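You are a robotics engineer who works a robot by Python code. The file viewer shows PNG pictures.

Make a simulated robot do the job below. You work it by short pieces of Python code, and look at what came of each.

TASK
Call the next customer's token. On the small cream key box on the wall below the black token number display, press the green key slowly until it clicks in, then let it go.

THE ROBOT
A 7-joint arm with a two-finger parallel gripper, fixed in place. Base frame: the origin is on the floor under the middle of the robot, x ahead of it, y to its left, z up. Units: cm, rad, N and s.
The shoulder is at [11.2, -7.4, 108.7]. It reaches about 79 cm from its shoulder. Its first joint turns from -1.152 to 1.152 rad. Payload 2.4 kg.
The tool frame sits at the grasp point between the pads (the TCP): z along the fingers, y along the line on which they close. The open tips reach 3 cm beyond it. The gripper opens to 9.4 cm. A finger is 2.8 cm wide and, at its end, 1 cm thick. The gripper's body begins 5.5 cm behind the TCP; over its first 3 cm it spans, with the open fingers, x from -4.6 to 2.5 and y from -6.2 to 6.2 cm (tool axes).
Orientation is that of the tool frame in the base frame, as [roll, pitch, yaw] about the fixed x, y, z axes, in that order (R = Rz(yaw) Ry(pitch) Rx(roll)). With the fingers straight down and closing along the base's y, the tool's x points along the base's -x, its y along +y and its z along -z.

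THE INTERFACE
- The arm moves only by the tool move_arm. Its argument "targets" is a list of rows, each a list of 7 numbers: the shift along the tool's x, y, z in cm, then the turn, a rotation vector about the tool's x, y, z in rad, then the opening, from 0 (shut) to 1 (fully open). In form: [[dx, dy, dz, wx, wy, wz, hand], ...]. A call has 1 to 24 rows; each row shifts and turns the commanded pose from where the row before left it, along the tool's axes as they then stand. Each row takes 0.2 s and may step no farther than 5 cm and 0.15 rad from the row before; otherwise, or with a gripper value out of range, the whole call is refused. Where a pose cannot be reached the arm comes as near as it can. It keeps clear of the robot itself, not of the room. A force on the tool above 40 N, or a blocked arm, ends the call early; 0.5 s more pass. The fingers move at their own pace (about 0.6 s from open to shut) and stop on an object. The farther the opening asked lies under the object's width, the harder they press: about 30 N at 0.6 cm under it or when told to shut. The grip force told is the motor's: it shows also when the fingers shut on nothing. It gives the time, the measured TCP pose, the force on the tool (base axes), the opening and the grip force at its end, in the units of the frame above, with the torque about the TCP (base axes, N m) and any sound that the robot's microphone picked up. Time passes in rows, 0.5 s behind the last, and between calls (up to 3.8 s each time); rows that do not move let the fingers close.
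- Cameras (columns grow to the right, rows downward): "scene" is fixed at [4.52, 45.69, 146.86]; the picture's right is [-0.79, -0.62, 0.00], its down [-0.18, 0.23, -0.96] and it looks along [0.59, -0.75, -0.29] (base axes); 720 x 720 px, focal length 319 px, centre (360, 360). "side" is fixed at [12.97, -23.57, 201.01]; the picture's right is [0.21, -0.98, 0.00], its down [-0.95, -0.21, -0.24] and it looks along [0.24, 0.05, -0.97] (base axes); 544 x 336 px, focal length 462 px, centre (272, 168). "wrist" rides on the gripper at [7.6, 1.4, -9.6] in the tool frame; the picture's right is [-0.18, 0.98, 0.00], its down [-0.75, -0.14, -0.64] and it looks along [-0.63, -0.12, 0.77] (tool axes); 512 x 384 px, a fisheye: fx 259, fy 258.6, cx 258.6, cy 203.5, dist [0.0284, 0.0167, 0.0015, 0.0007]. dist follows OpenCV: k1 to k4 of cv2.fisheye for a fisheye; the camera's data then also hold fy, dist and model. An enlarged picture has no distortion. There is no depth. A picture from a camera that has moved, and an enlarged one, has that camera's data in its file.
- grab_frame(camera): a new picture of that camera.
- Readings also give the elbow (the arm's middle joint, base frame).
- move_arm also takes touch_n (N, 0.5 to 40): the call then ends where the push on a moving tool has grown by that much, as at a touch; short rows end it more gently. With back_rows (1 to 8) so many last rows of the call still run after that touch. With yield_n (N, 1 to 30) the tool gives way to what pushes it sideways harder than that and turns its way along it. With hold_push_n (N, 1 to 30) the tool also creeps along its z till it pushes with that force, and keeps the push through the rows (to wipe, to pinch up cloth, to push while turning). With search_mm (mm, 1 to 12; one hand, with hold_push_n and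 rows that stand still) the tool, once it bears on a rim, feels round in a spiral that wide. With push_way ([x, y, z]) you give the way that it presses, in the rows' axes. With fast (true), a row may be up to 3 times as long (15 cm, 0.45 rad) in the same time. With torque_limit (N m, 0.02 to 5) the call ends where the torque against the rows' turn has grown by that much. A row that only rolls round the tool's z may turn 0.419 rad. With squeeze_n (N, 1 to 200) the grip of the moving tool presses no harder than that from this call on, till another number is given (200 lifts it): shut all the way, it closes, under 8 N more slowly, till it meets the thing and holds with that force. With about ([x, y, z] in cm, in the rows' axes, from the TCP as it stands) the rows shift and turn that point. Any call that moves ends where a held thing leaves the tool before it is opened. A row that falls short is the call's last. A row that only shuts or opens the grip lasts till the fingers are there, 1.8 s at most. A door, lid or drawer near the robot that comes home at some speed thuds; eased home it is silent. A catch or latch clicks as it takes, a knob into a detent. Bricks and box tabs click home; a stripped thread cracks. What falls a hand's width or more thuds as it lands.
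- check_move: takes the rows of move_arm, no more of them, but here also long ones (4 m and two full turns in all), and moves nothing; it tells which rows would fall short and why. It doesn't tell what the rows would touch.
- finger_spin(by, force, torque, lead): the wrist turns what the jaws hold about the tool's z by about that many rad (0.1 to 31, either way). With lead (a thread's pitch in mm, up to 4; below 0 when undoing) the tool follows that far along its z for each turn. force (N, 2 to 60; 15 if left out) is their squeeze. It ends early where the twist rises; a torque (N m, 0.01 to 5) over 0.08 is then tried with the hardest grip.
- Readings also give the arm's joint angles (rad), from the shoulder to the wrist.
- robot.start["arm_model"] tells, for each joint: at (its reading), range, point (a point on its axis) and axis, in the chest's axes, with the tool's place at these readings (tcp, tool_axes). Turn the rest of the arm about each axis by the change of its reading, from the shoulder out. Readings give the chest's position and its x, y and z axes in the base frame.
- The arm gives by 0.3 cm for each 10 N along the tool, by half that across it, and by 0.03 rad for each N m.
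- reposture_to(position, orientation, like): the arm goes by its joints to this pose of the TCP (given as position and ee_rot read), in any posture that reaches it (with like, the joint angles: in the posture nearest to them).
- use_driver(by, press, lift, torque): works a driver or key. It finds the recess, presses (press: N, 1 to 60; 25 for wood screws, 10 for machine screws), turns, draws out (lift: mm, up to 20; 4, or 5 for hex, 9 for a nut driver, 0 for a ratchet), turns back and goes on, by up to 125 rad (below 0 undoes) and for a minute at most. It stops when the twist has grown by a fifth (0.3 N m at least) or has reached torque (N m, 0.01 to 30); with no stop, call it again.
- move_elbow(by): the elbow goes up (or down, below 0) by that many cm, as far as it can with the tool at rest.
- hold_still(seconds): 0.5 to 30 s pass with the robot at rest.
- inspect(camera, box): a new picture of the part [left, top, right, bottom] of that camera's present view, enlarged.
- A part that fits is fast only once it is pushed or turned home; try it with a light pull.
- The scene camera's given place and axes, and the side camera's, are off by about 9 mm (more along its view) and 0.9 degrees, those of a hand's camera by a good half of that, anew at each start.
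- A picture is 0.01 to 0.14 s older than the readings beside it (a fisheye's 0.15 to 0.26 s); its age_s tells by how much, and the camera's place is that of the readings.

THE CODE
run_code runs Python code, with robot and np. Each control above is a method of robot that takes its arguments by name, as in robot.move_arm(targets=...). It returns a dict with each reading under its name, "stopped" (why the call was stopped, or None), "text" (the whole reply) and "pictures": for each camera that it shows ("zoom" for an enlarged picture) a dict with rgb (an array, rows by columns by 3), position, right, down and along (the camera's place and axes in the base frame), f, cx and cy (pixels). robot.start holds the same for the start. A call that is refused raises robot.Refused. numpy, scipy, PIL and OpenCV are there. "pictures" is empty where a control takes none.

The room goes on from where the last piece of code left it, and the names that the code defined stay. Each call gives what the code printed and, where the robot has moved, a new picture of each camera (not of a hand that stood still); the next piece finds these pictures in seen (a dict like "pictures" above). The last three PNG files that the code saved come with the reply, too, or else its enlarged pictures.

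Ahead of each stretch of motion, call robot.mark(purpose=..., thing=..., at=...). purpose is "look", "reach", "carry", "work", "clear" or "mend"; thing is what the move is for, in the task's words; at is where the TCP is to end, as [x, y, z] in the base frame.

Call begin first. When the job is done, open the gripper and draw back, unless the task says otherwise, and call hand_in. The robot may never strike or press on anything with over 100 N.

Request:
begin()

```text
The code runs in /workdir/runs/start0.
time_s: 0.0
position: [41.3, -15.6, 128.43]
ee_rot: [3.141, 0.0, 3.141]
contact_force: [0.7, 0.0, 0.1]
wrist_torque: [0.0, 0.0, -0.02]
grip_width: 9.42
grip_force: 0.1
joint angles: [0.583, -0.314, 0.089, 1.299, 0.0, 1.754, -0.269]
elbow: [16.18, -8.68, 141.02]
chest position: [-0.03, -0.08, 111.97]
chest axes: [[1.0, 0.0, 0.0], [0.0, 1.0, 0.0], [0.0, 0.0, 1.0]]
at 0 s; pictures: scene, wrist, side
```

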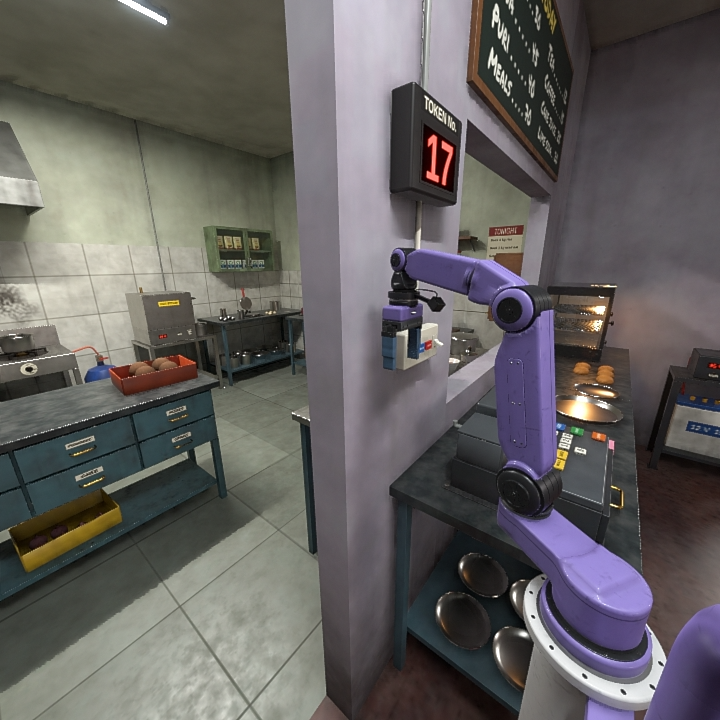

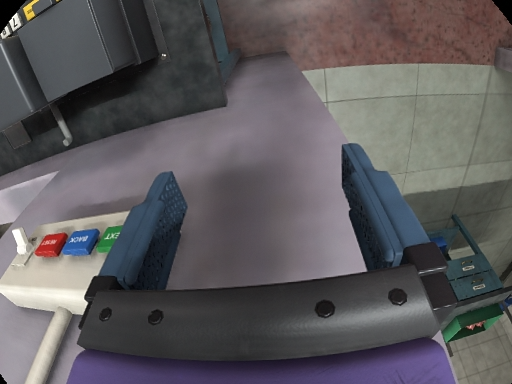

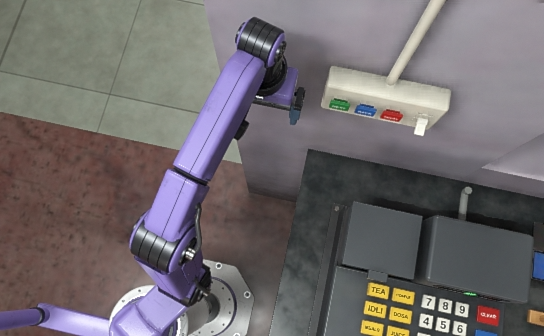

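```python
from PIL import Image
s=robot.start
print(s.keys())
for k,p in s['pictures'].items():
    print(k,{a:b for a,b in p.items() if a!='rgb'})
print(s['arm_model'])
zs={}
for cam,box in [('side',[312,50,462,150]),('scene',[375,300,465,390]),('wrist',[0,190,160,330])]:
    r=robot.inspect(camera=cam,box=box)
    z=r['pictures']['zoom']; zs[cam]=z
    print(cam,z['rgb'].shape,{a:b for a,b in z.items() if a!='rgb'})
    Image.fromarray(z['rgb']).save(f'z_{cam}.png')
```

```text
dict_keys(['stopped', 'text', 'time_s', 'position', 'ee_rot', 'contact_force', 'wrist_torque', 'grip_width', 'grip_force', 'joint angles', 'elbow', 'chest position', 'chest axes', 'pictures', 'arm_model'])
scene {'position': array([  4.52,  45.69, 146.86]), 'right': array([-0.787 , -0.6169,  0.    ]), 'down': array([-0.182 ,  0.2321, -0.9555]), 'along': array([ 0.5895, -0.752 , -0.295 ]), 'f': 318.6, 'cx': 360.0, 'cy': 360.0, 'age_s': 0.029}
wrist {'position': array([ 33.61, -14.17, 138.21]), 'right': array([1.845e-01, 9.828e-01, 1.000e-04]), 'down': array([ 0.753 , -0.1414,  0.6426]), 'along': array([ 0.6316, -0.1185, -0.7661]), 'f': 259.0, 'cx': 258.6, 'cy': 203.5, 'fy': 258.6, 'dist': array([0.0284, 0.0167, 0.0015, 0.0007]), 'model': 'fisheye', 'age_s': 0.157}
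side {'position': array([ 12.97, -23.57, 201.01]), 'right': array([ 0.2142, -0.9768,  0.    ]), 'down': array([-0.9473, -0.2077, -0.2438]), 'along': array([ 0.2381,  0.0522, -0.9698]), 'f': 461.6, 'cx': 272.0, 'cy': 168.0, 'age_s': 0.092}
{'at': [0.58259, -0.31433, 0.08814, 1.29852, -0.00017, 1.75475, -0.26826], 'range': [[-1.11701, 1.11701], [-2.25147, 2.25147], [-1.46608, 2.05949], [0.03491, 2.56563], [-2.86234, 2.86234], [-2.00713, 2.00713], [-3.00197, 3.00197]], 'point': [[0.0, 0.0, -11.3], [11.19, -7.37, -3.3], [11.19, -7.37, 0.0], [16.21, -8.75, 28.77], [23.89, -10.86, 32.95], [41.22, -15.63, 36.3], [41.22, -15.63, 30.0]], 'axis': [[0.0, 0.0, -1.0], [0.0, 0.0, -1.0], [0.265, 0.9642, 0.0], [0.265, 0.9642, 0.0], [0.9479, -0.2605, 0.1831], [0.265, 0.9642, -0.0001], [0.0001, -0.0001, -1.0]], 'slides': [False, False, False, False, False, False, False], 'tcp': [41.22, -15.63, 16.5], 'tool_axes': [[-1.0, 0.0, -0.0001], [0.0, 1.0, -0.0001], [0.0001, -0.0001, -1.0]]}
side (336, 544, 3) {'position': array([ 12.97, -23.57, 201.01]), 'right': array([ 0.2142, -0.9768,  0.    ]), 'down': array([-0.9473, -0.2077, -0.2438]), 'along': array([ 0.2381,  0.0522, -0.9698]), 'f': 1550.9, 'cx': -114.4, 'cy': 396.5, 'age_s': 0.092}
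scene (720, 720, 3) {'position': array([  4.52,  45.69, 146.86]), 'right': array([-0.787 , -0.6169,  0.    ]), 'down': array([-0.182 ,  0.2321, -0.9555]), 'along': array([ 0.5895, -0.752 , -0.295 ]), 'f': 2548.8, 'cx': -120.0, 'cy': 480.0, 'age_s': 0.029}
wrist (512, 512, 3) {'position': array([ 33.61, -14.17, 138.21]), 'right': array([1.845e-01, 9.828e-01, 1.000e-04]), 'down': array([ 0.753 , -0.1414,  0.6426]), 'along': array([ 0.6316, -0.1185, -0.7661]), 'f': 433.9, 'cx': 684.7, 'cy': 104.1, 'age_s': 0.157}
at 0 s; pictures: z_side.png, z_scene.png, z_wrist.png
```

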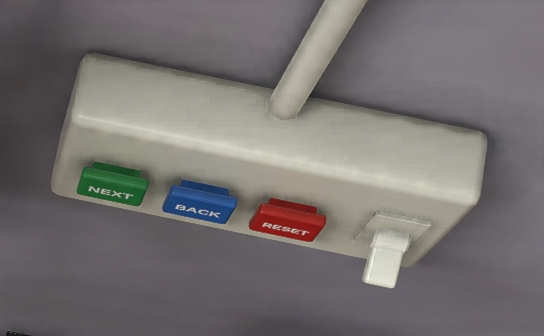

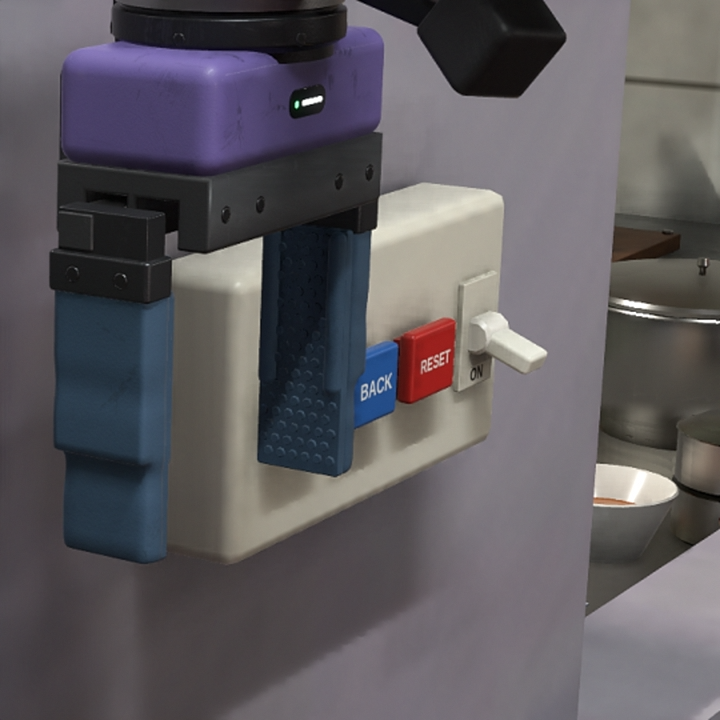

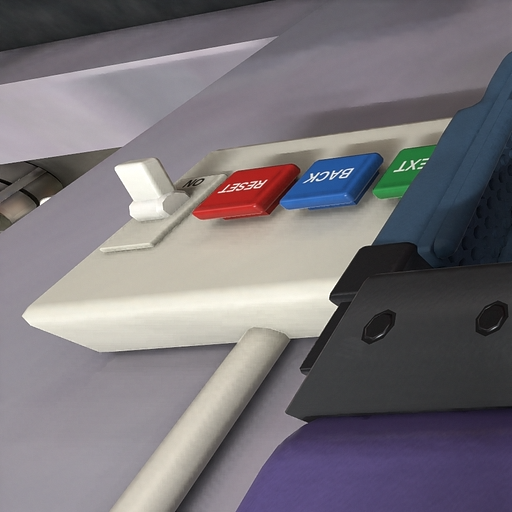

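```python
def ray(p,u,v):
    d=np.array(p['along'])+np.array(p['right'])*(u-p['cx'])/p['f']+np.array(p['down'])*(v-p['cy'])/p['f']
    return np.array(p['position']),d/np.linalg.norm(d)
def tri(rs):
    A=sum(np.eye(3)-np.outer(d,d) for o,d in rs); b=sum((np.eye(3)-np.outer(d,d))@o for o,d in rs)
    x=np.linalg.solve(A,b)
    return x,[round(float(np.linalg.norm(np.cross(x-o,d))),2) for o,d in rs]
def proj(p,x):
    d=np.array(x)-p['position']; z=d@p['along']
    return np.array([p['cx']+p['f']*(d@p['right'])/z,p['cy']+p['f']*(d@p['down'])/z])
np.set_printoptions(precision=3,suppress=True)
pts={'next':dict(side=(110,192),wrist=(416,164)),
'back':dict(side=(198,211),wrist=(328,175),scene=(376,386)),
'reset':dict(side=(286,229),wrist=(243,186),scene=(435,362)),
'tog':dict(side=(379,283),wrist=(137,163),scene=(536,362)),
'TRfront':dict(side=(478,200),wrist=(24,316),scene=(502,195)),
'TLfront':dict(side=(70,120),scene=(235,277)),
}
for k,v in pts.items():
    print(k,tri([ray(zs[c],*uv) for c,uv in v.items()]))
    if len(v)==3:
        for a,b in [('side','wrist'),('side','scene'),('scene','wrist')]:
            print('   ',a,b,tri([ray(zs[c],*v[c]) for c in (a,b)]))
# horizontal edge directions
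def onz(p,uv,z):
    o,d=ray(p,*uv); return o+d*(z-o[2])/d[2]
for a,b in [((88,54),(486,131)),((110,192),(286,229))]:
    A,B=onz(zs['side'],a,128),onz(zs['side'],b,128); print(A,B,np.degrees(np.arctan2(*(B-A)[[1,0]])))
p=s['pictures']['side']
A,B=onz(p,(308,150),85),onz(p,(520,192),85);print(A,B,np.degrees(np.arctan2(*(B-A)[[1,0]])))
```

```text
next (array([ 45.105, -28.435, 125.279]), [0.32, 0.32])
back (array([ 45.215, -33.549, 124.068]), [0.19, 0.95, 0.99])
    side wrist (array([ 45.248, -33.14 , 124.965]), [0.37, 0.37])
    side scene (array([ 44.932, -33.577, 123.59 ]), [0.5, 0.5])
    scene wrist (array([ 46.601, -36.132, 122.883]), [0.86, 0.86])
reset (array([ 45.244, -38.254, 123.986]), [0.19, 0.95, 0.98])
    side wrist (array([ 45.313, -37.825, 124.83 ]), [0.38, 0.38])
    side scene (array([ 44.977, -38.297, 123.49 ]), [0.5, 0.5])
    scene wrist (array([ 47.506, -42.976, 122.077]), [0.75, 0.75])
tog (array([ 43.685, -43.716, 123.044]), [0.22, 0.9, 0.94])
    side wrist (array([ 43.824, -43.276, 123.786]), [0.37, 0.37])
    side scene (array([ 43.396, -43.728, 122.622]), [0.49, 0.49])
    scene wrist (array([ 46.384, -50.69 , 120.449]), [0.49, 0.49])
TRfront (array([ 46.673, -46.289, 128.898]), [0.13, 0.93, 1.0])
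    side wrist (array([ 46.796, -45.91 , 129.597]), [0.35, 0.35])
    side scene (array([ 46.524, -46.504, 128.298]), [0.5, 0.5])
    scene wrist (array([ 57.735, -71.669, 122.926]), [0.39, 0.39])
TLfront (array([ 46.279, -25.836, 128.702]), [0.44, 0.44])
[ 50.852 -25.914 128.   ] [ 50.982 -46.415 128.   ] -89.63578839950787
[ 43.649 -28.378 128.   ] [ 43.592 -37.31  128.   ] -90.36531669001113
[ 48.215 -25.489  85.   ] [ 48.858 -80.649  85.   ] -89.33233044648811
at 0 s; pictures: none, as the robot has not moved
```

```python
from scipy.spatial.transform import Rotation as Rot, Slerp
def pose(r): return np.array(r['position'],float),Rot.from_euler('xyz',r['ee_rot'])
def rows_from(p0,R0,poses):
    rows=[];p,R=p0,R0
    for q,Q,h in poses:
        rows.append([*R.inv().apply(q-p),*(R.inv()*Q).as_rotvec(),h]);p,R=q,Q
    return [[float(a) for a in r] for r in rows]
p0,R0=pose(s)
Rg=Rot.from_matrix(np.array([[0,0,-1],[0,1,0],[1,0,0]]).T)
print(Rg.as_matrix(),np.linalg.det(Rg.as_matrix()))
def path(pg,Rg,n=14):
    sl=Slerp([0,1],Rot.concatenate([R0,Rg]));out=[]
    pc=np.array([36.0,-20,127.])
    w=np.minimum(np.minimum(np.arange(1,n+1),np.arange(n,0,-1)),2.5);ts=np.cumsum(w)/w.sum()
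    for t in ts:
        t=min(t,1)
        out.append(((1-t)**2*p0+2*t*(1-t)*pc+t*t*pg,sl(t),max(0,1-t*1.6)))
    return out
pg=np.array([37.5,-28.5,124.8])
rows=rows_from(p0,R0,path(pg,Rg))
print(np.array(rows))
print(robot.check_move(targets=rows+[[0,0,3,0,0,0,0],[0,0,3,0,0,0,0]])['text'])
P=s['pictures']
print(tri([ray(P['scene'],458,431),ray(P['side'],352,203)]))
print(tri([ray(P['scene'],390,486),ray(P['side'],308,150)]))
```

```text
[[ 0.  0.  1.]
 [ 0.  1.  0.]
 [-1.  0.  0.]] 0.9999999999999993
[[ 0.335 -0.288  0.093 -0.    -0.051 -0.     0.948]
 [ 0.636 -0.602  0.159  0.    -0.101 -0.     0.845]
 [ 0.733 -0.801  0.138  0.    -0.127 -0.     0.716]
 [ 0.663 -0.854  0.078 -0.    -0.127 -0.     0.587]
 [ 0.59  -0.907  0.038  0.    -0.127 -0.     0.458]
 [ 0.519 -0.961  0.016 -0.    -0.127 -0.     0.329]
 [ 0.453 -1.014  0.013 -0.    -0.127 -0.     0.2  ]
 [ 0.396 -1.067  0.025 -0.    -0.127 -0.     0.071]
 [ 0.349 -1.12   0.051  0.    -0.127 -0.     0.   ]
 [ 0.317 -1.174  0.088 -0.    -0.127 -0.     0.   ]
 [ 0.3   -1.227  0.132  0.    -0.127 -0.     0.   ]
 [ 0.299 -1.28   0.181 -0.    -0.127 -0.     0.   ]
 [ 0.253 -1.063  0.177  0.    -0.101 -0.     0.   ]
 [ 0.136 -0.544  0.097  0.    -0.051 -0.     0.   ]]
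every row is in reach
(array([ 33.502, -37.289,  99.516]), [0.36, 0.36])
(array([ 49.212, -25.737,  79.94 ]), [0.54, 0.54])
at 0 s; pictures: scene, wrist, side
```

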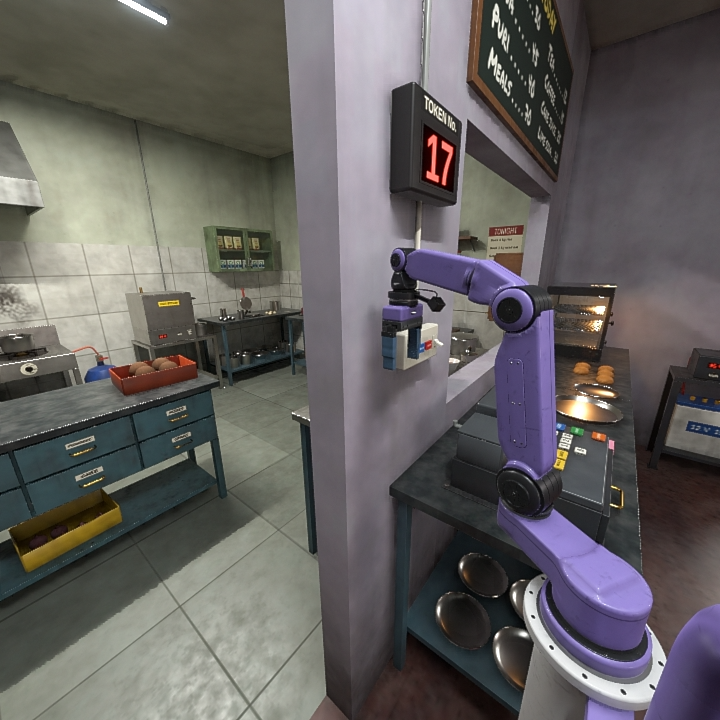

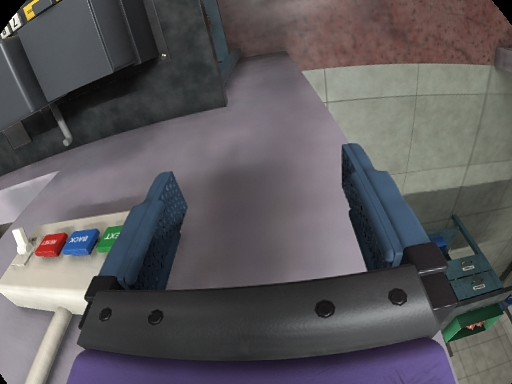

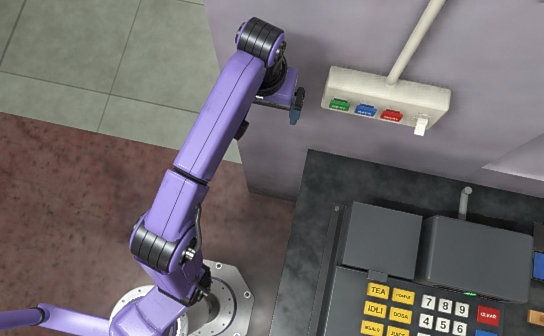

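```python
robot.mark(purpose="reach",thing="green key",at=pg.tolist())
r=robot.move_arm(targets=rows)
print(r['text'])
```

```text
time_s: 3.3
position: [37.42, -28.45, 124.92]
ee_rot: [-3.081, 1.568, -3.079]
contact_force: [0.1, -0.1, 0.0]
wrist_torque: [-0.01, -0.02, -0.03]
grip_width: 0.0
grip_force: 23.2
joint angles: [0.984, 0.058, -0.138, 2.454, 1.946, 1.19, -2.389]
elbow: [6.55, -10.17, 141.22]
joints allow a turn about the tool's z of: [5.411, -0.524]
chest position: [-0.03, -0.08, 111.97]
chest axes: [[1.0, 0.0, 0.0], [0.0, 1.0, 0.0], [0.0, 0.0, 1.0]]
at 3 s; pictures: scene, wrist, side
```

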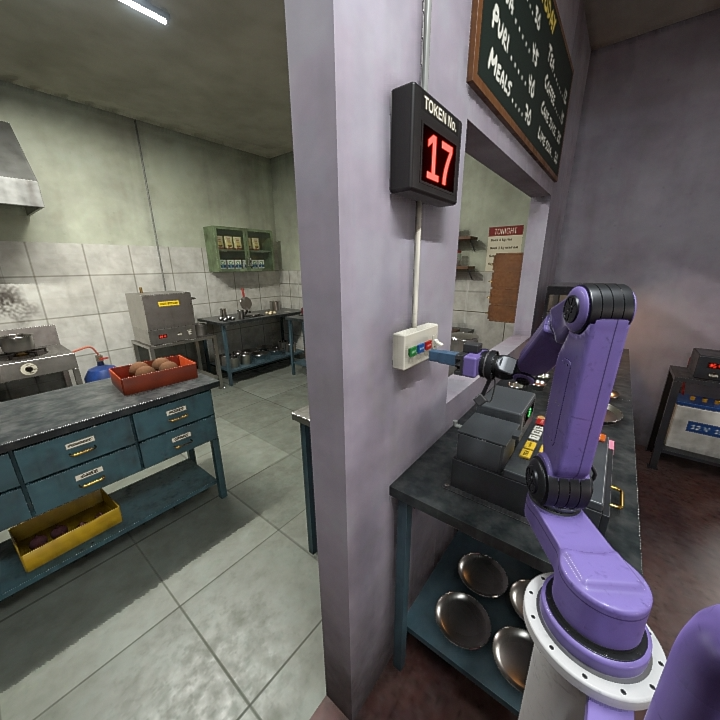

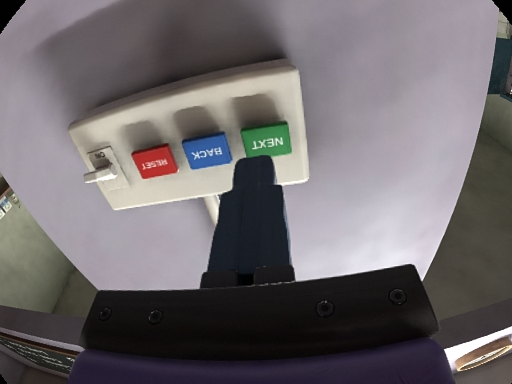

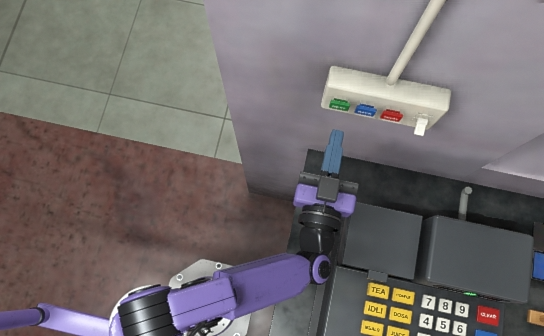

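```python
z2={}
for cam,box in [('side',[295,88,392,148]),('scene',[395,322,455,382]),('wrist',[170,80,320,230])]:
    q=robot.inspect(camera=cam,box=box)
    z=q['pictures']['zoom']; z2[cam]=z
    Image.fromarray(z['rgb']).save(f'z2_{cam}.png')
p1,R1=pose(r)
for c in z2:
    print(c,[proj(z2[c],p1+R1.apply([a,b,3])) for a,b in [(0,0),(-1.4,1),(-1.4,-1),(1.4,1),(1.4,-1)]])
```

```text
side [array([215.051, 240.192]), array([188.695, 218.676]), array([253.327, 231.894]), array([178.098, 248.203]), array([240.562, 261.018])]
scene [array([381.476, 329.055]), array([364.06 , 275.842]), array([406.15 , 257.838]), array([356.598, 400.86 ]), array([398.412, 380.804])]
wrist [array([310.697, 309.246]), array([374.557, 362.27 ]), array([273.403, 377.531]), array([353.47 , 230.929]), array([239.807, 250.385])]
at 3 s; pictures: z2_side.png, z2_scene.png, z2_wrist.png
```

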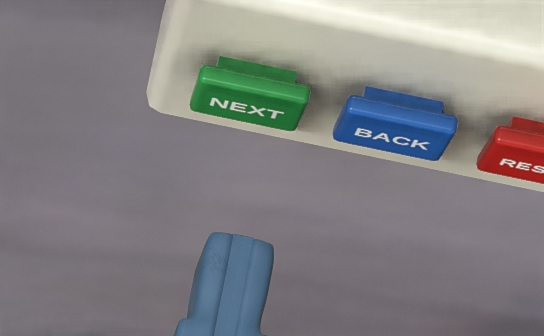

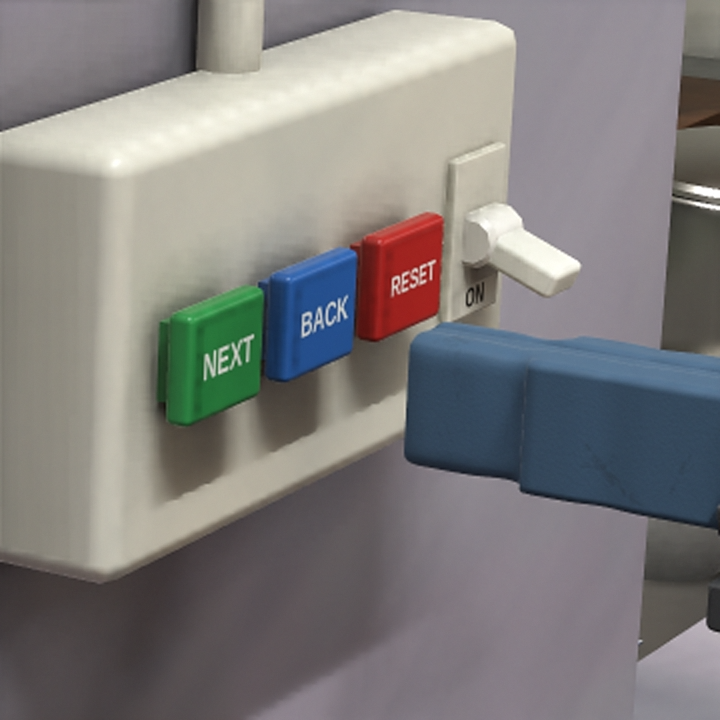

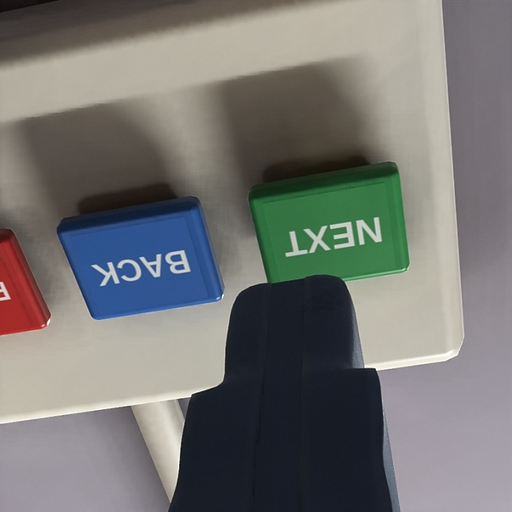

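```python
tip,e=tri([ray(z2['side'],236,248),ray(z2['scene'],424,391)]);print(tip,e)
key,e=tri([ray(z2['side'],247,108),ray(z2['scene'],228,357)]);print(key,e)
tipt=p1+R1.apply([0,0,3]);print('tip',tipt,'key',tipt+key-tip, key-tip)
print('wrist-only back',tri([ray(zs['wrist'],328,175),ray(z2['wrist'],141,268)]))
print('wrist-only next',tri([ray(zs['wrist'],416,164),ray(z2['wrist'],334,237)]))
o,d=ray(z2['wrist'],334,237)
for x in (44.5,45,45.5): print(o+d*(x-o[0])/d[0])
o,d=ray(z2['wrist'],291,279); print('tip lower edge',o+d*(tipt[0]-o[0])/d[0])
```

```text
[ 40.298 -29.386 123.502] [0.51, 0.51]
[ 44.929 -28.896 123.614] [0.54, 0.54]
tip [ 40.42  -28.444 124.912] key [ 45.05  -27.953 125.024] [4.63  0.491 0.112]
wrist-only back (array([ 45.071, -32.56 , 125.643]), [0.23, 0.23])
wrist-only next (array([ 45.013, -27.966, 125.794]), [0.08, 0.08])
[ 44.5   -28.003 125.596]
[ 45.    -28.029 125.845]
[ 45.5   -28.055 126.094]
tip lower edge [ 40.42  -28.677 124.229]
at 3 s; pictures: none, as the robot has not moved
```

```python
robot.mark(purpose="reach",thing="green key",at=[41.4,-27.95,125.1])
r=robot.move_arm(targets=[[-0.07,0.17,0.9,0,0,0,0],[-0.08,0.2,1.4,0,0,0,0],[-0.05,0.13,1.2,0,0,0,0],[0,0,0.5,0,0,0,0]])
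print(r['text'])
assert r['stopped'] is None and np.linalg.norm(r['contact_force'])<2.5 and abs(r['position'][1]+27.95)<0.3 and abs(r['position'][2]-125.1)<0.35
robot.mark(purpose="work",thing="green key",at=[42.7,-27.95,125.1])
r=robot.move_arm(targets=[[0,0,0.1,0,0,0,0]]*22+[[0,0,-0.7,0,0,0,0],[0,0,-1.3,0,0,0,0]],touch_n=12,back_rows=2)
print(r['text'])
```

```text
time_s: 4.5
position: [41.51, -28.0, 125.01]
ee_rot: [3.115, 1.565, 3.116]
contact_force: [-0.2, 1.1, -0.4]
wrist_torque: [-0.02, -0.02, -0.03]
grip_width: 0.0
grip_force: 22.9
joint angles: [0.84, 0.122, -0.075, 2.384, 2.005, 1.131, -2.405]
elbow: [9.05, -10.36, 141.29]
joints allow a turn about the tool's z of: [5.411, -0.524]
chest position: [-0.03, -0.08, 111.97]
chest axes: [[1.0, 0.0, 0.0], [0.0, 1.0, 0.0], [0.0, 0.0, 1.0]]
time_s: 8.6
position: [40.28, -28.11, 125.15]
ee_rot: [3.121, 1.566, 3.122]
contact_force: [0.6, -0.2, -0.1]
wrist_torque: [0.0, 0.0, 0.02]
grip_width: 0.0
grip_force: 24.0
joint angles: [0.855, 0.134, -0.098, 2.405, 1.981, 1.15, -2.395]
elbow: [8.76, -9.96, 141.08]
joints allow a turn about the tool's z of: [5.411, -0.524]
a touch in row 14; it went on from row 23
chest position: [-0.03, -0.08, 111.97]
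chest axes: [[1.0, 0.0, 0.0], [0.0, 1.0, 0.0], [0.0, 0.0, 1.0]]
heard: click
at 9 s; pictures: scene, wrist, side
```

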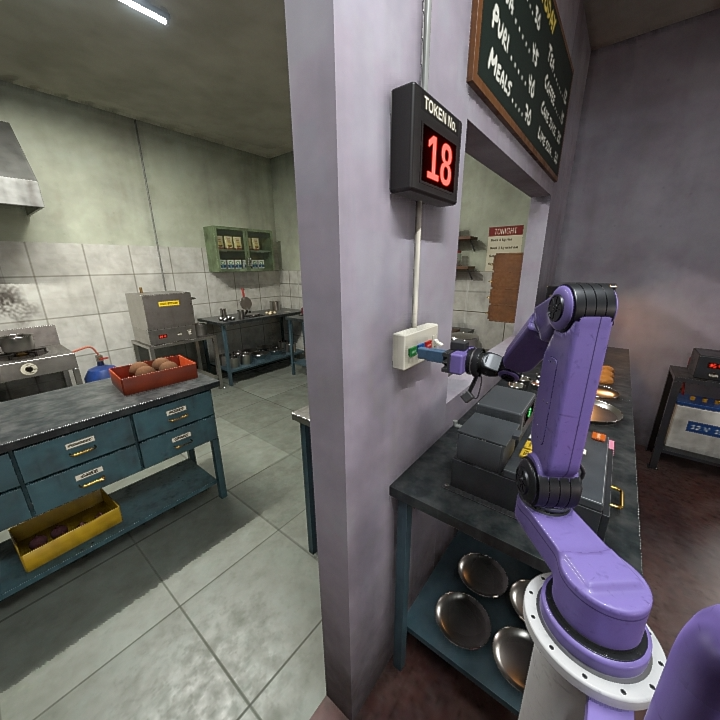

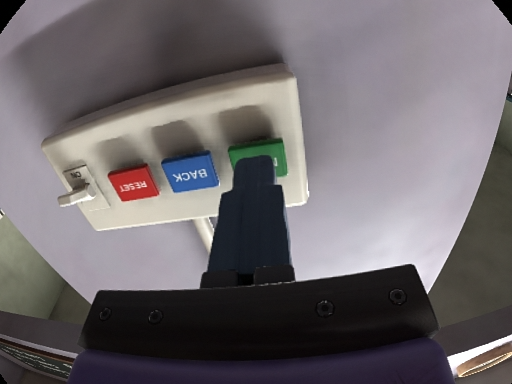

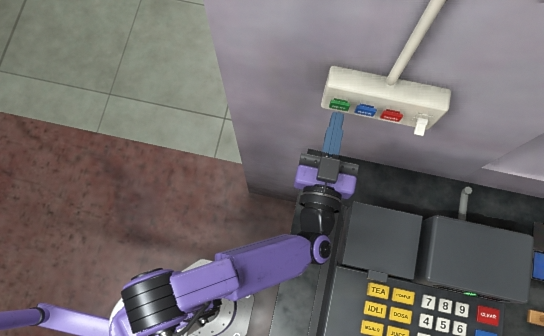

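```python
back=[[0,0,-1.2,0,0,0,0],[0,0,-2.2,0,0,0,0.3],[0,0,-2.5,0,0,0,0.65],[0,0,-2.2,0,0,0,1],[0,0,-1.0,0,0,0,1]]
t=robot.check_move(targets=back)['text'];print(t)
if 'every row is in reach' in t:
    robot.mark(purpose="clear",thing="green key",at=[31.2,-28.1,125.1])
    r=robot.move_arm(targets=back);print(r['text'])
    for cam,box in [('side',[312,50,462,150]),('scene',[370,80,500,210])]:
        Image.fromarray(robot.inspect(camera=cam,box=box)['pictures']['zoom']['rgb']).save(f'z3_{cam}.png')
```

```text
every row is in reach
time_s: 10.0
position: [31.24, -28.01, 125.09]
ee_rot: [-3.132, 1.566, -3.133]
contact_force: [-0.4, 0.5, 0.1]
wrist_torque: [0.01, 0.02, -0.03]
grip_width: 9.37
grip_force: 0.0
joint angles: [0.953, 0.41, -0.244, 2.536, 1.709, 1.41, -2.302]
elbow: [6.87, -6.45, 140.93]
joints allow a turn about the tool's z of: [5.236, -0.698]
chest position: [-0.03, -0.08, 111.97]
chest axes: [[1.0, 0.0, 0.0], [0.0, 1.0, 0.0], [0.0, 0.0, 1.0]]
at 10 s; pictures: scene, wrist, side, z3_side.png, z3_scene.png
```

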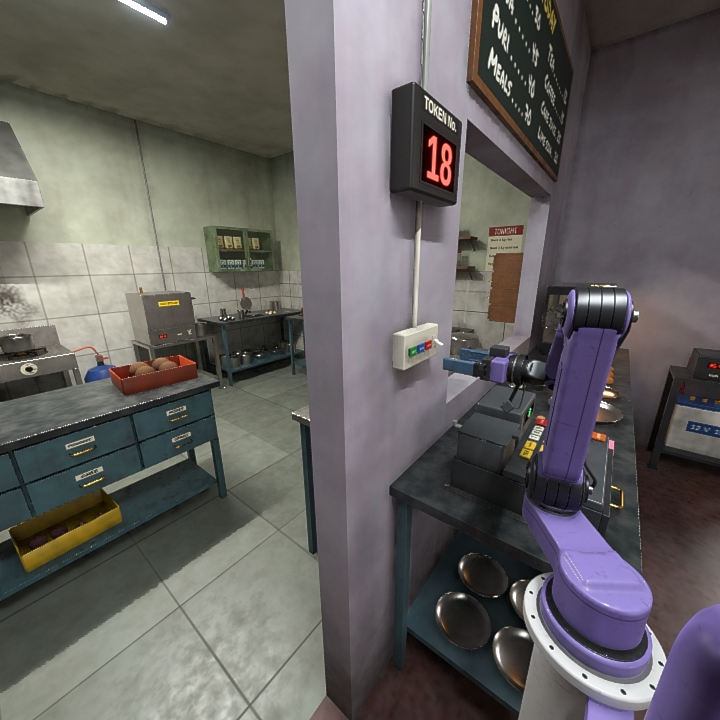

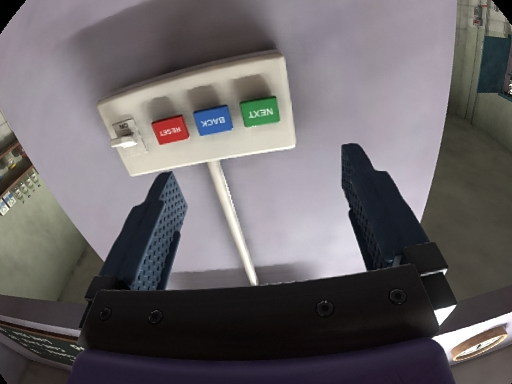

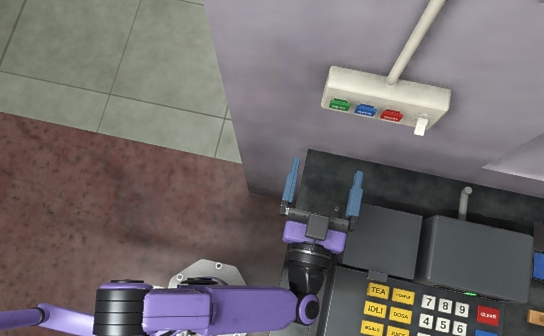

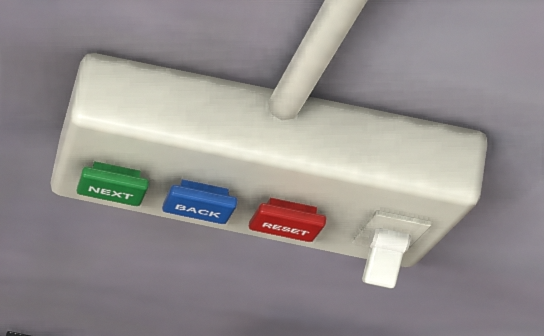

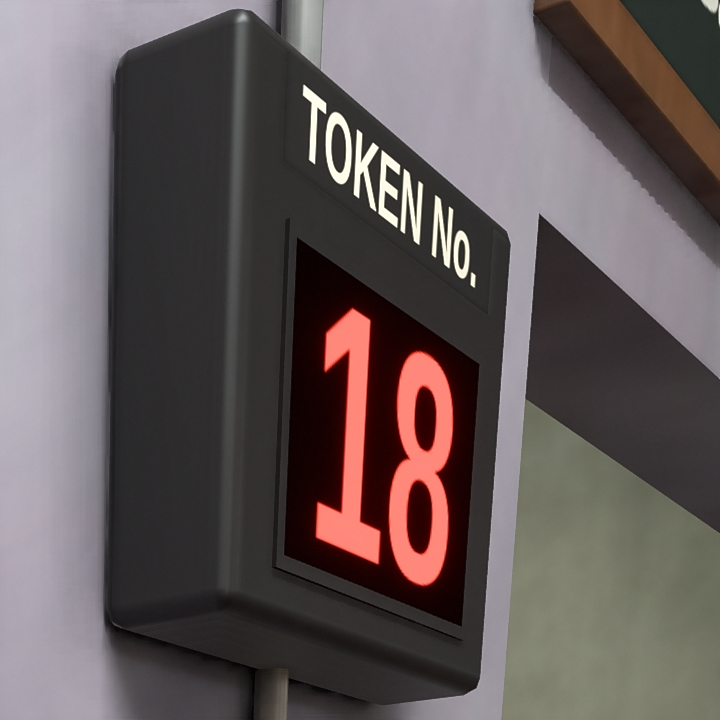

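Request:
hand_in()

```text
Handed in.
```

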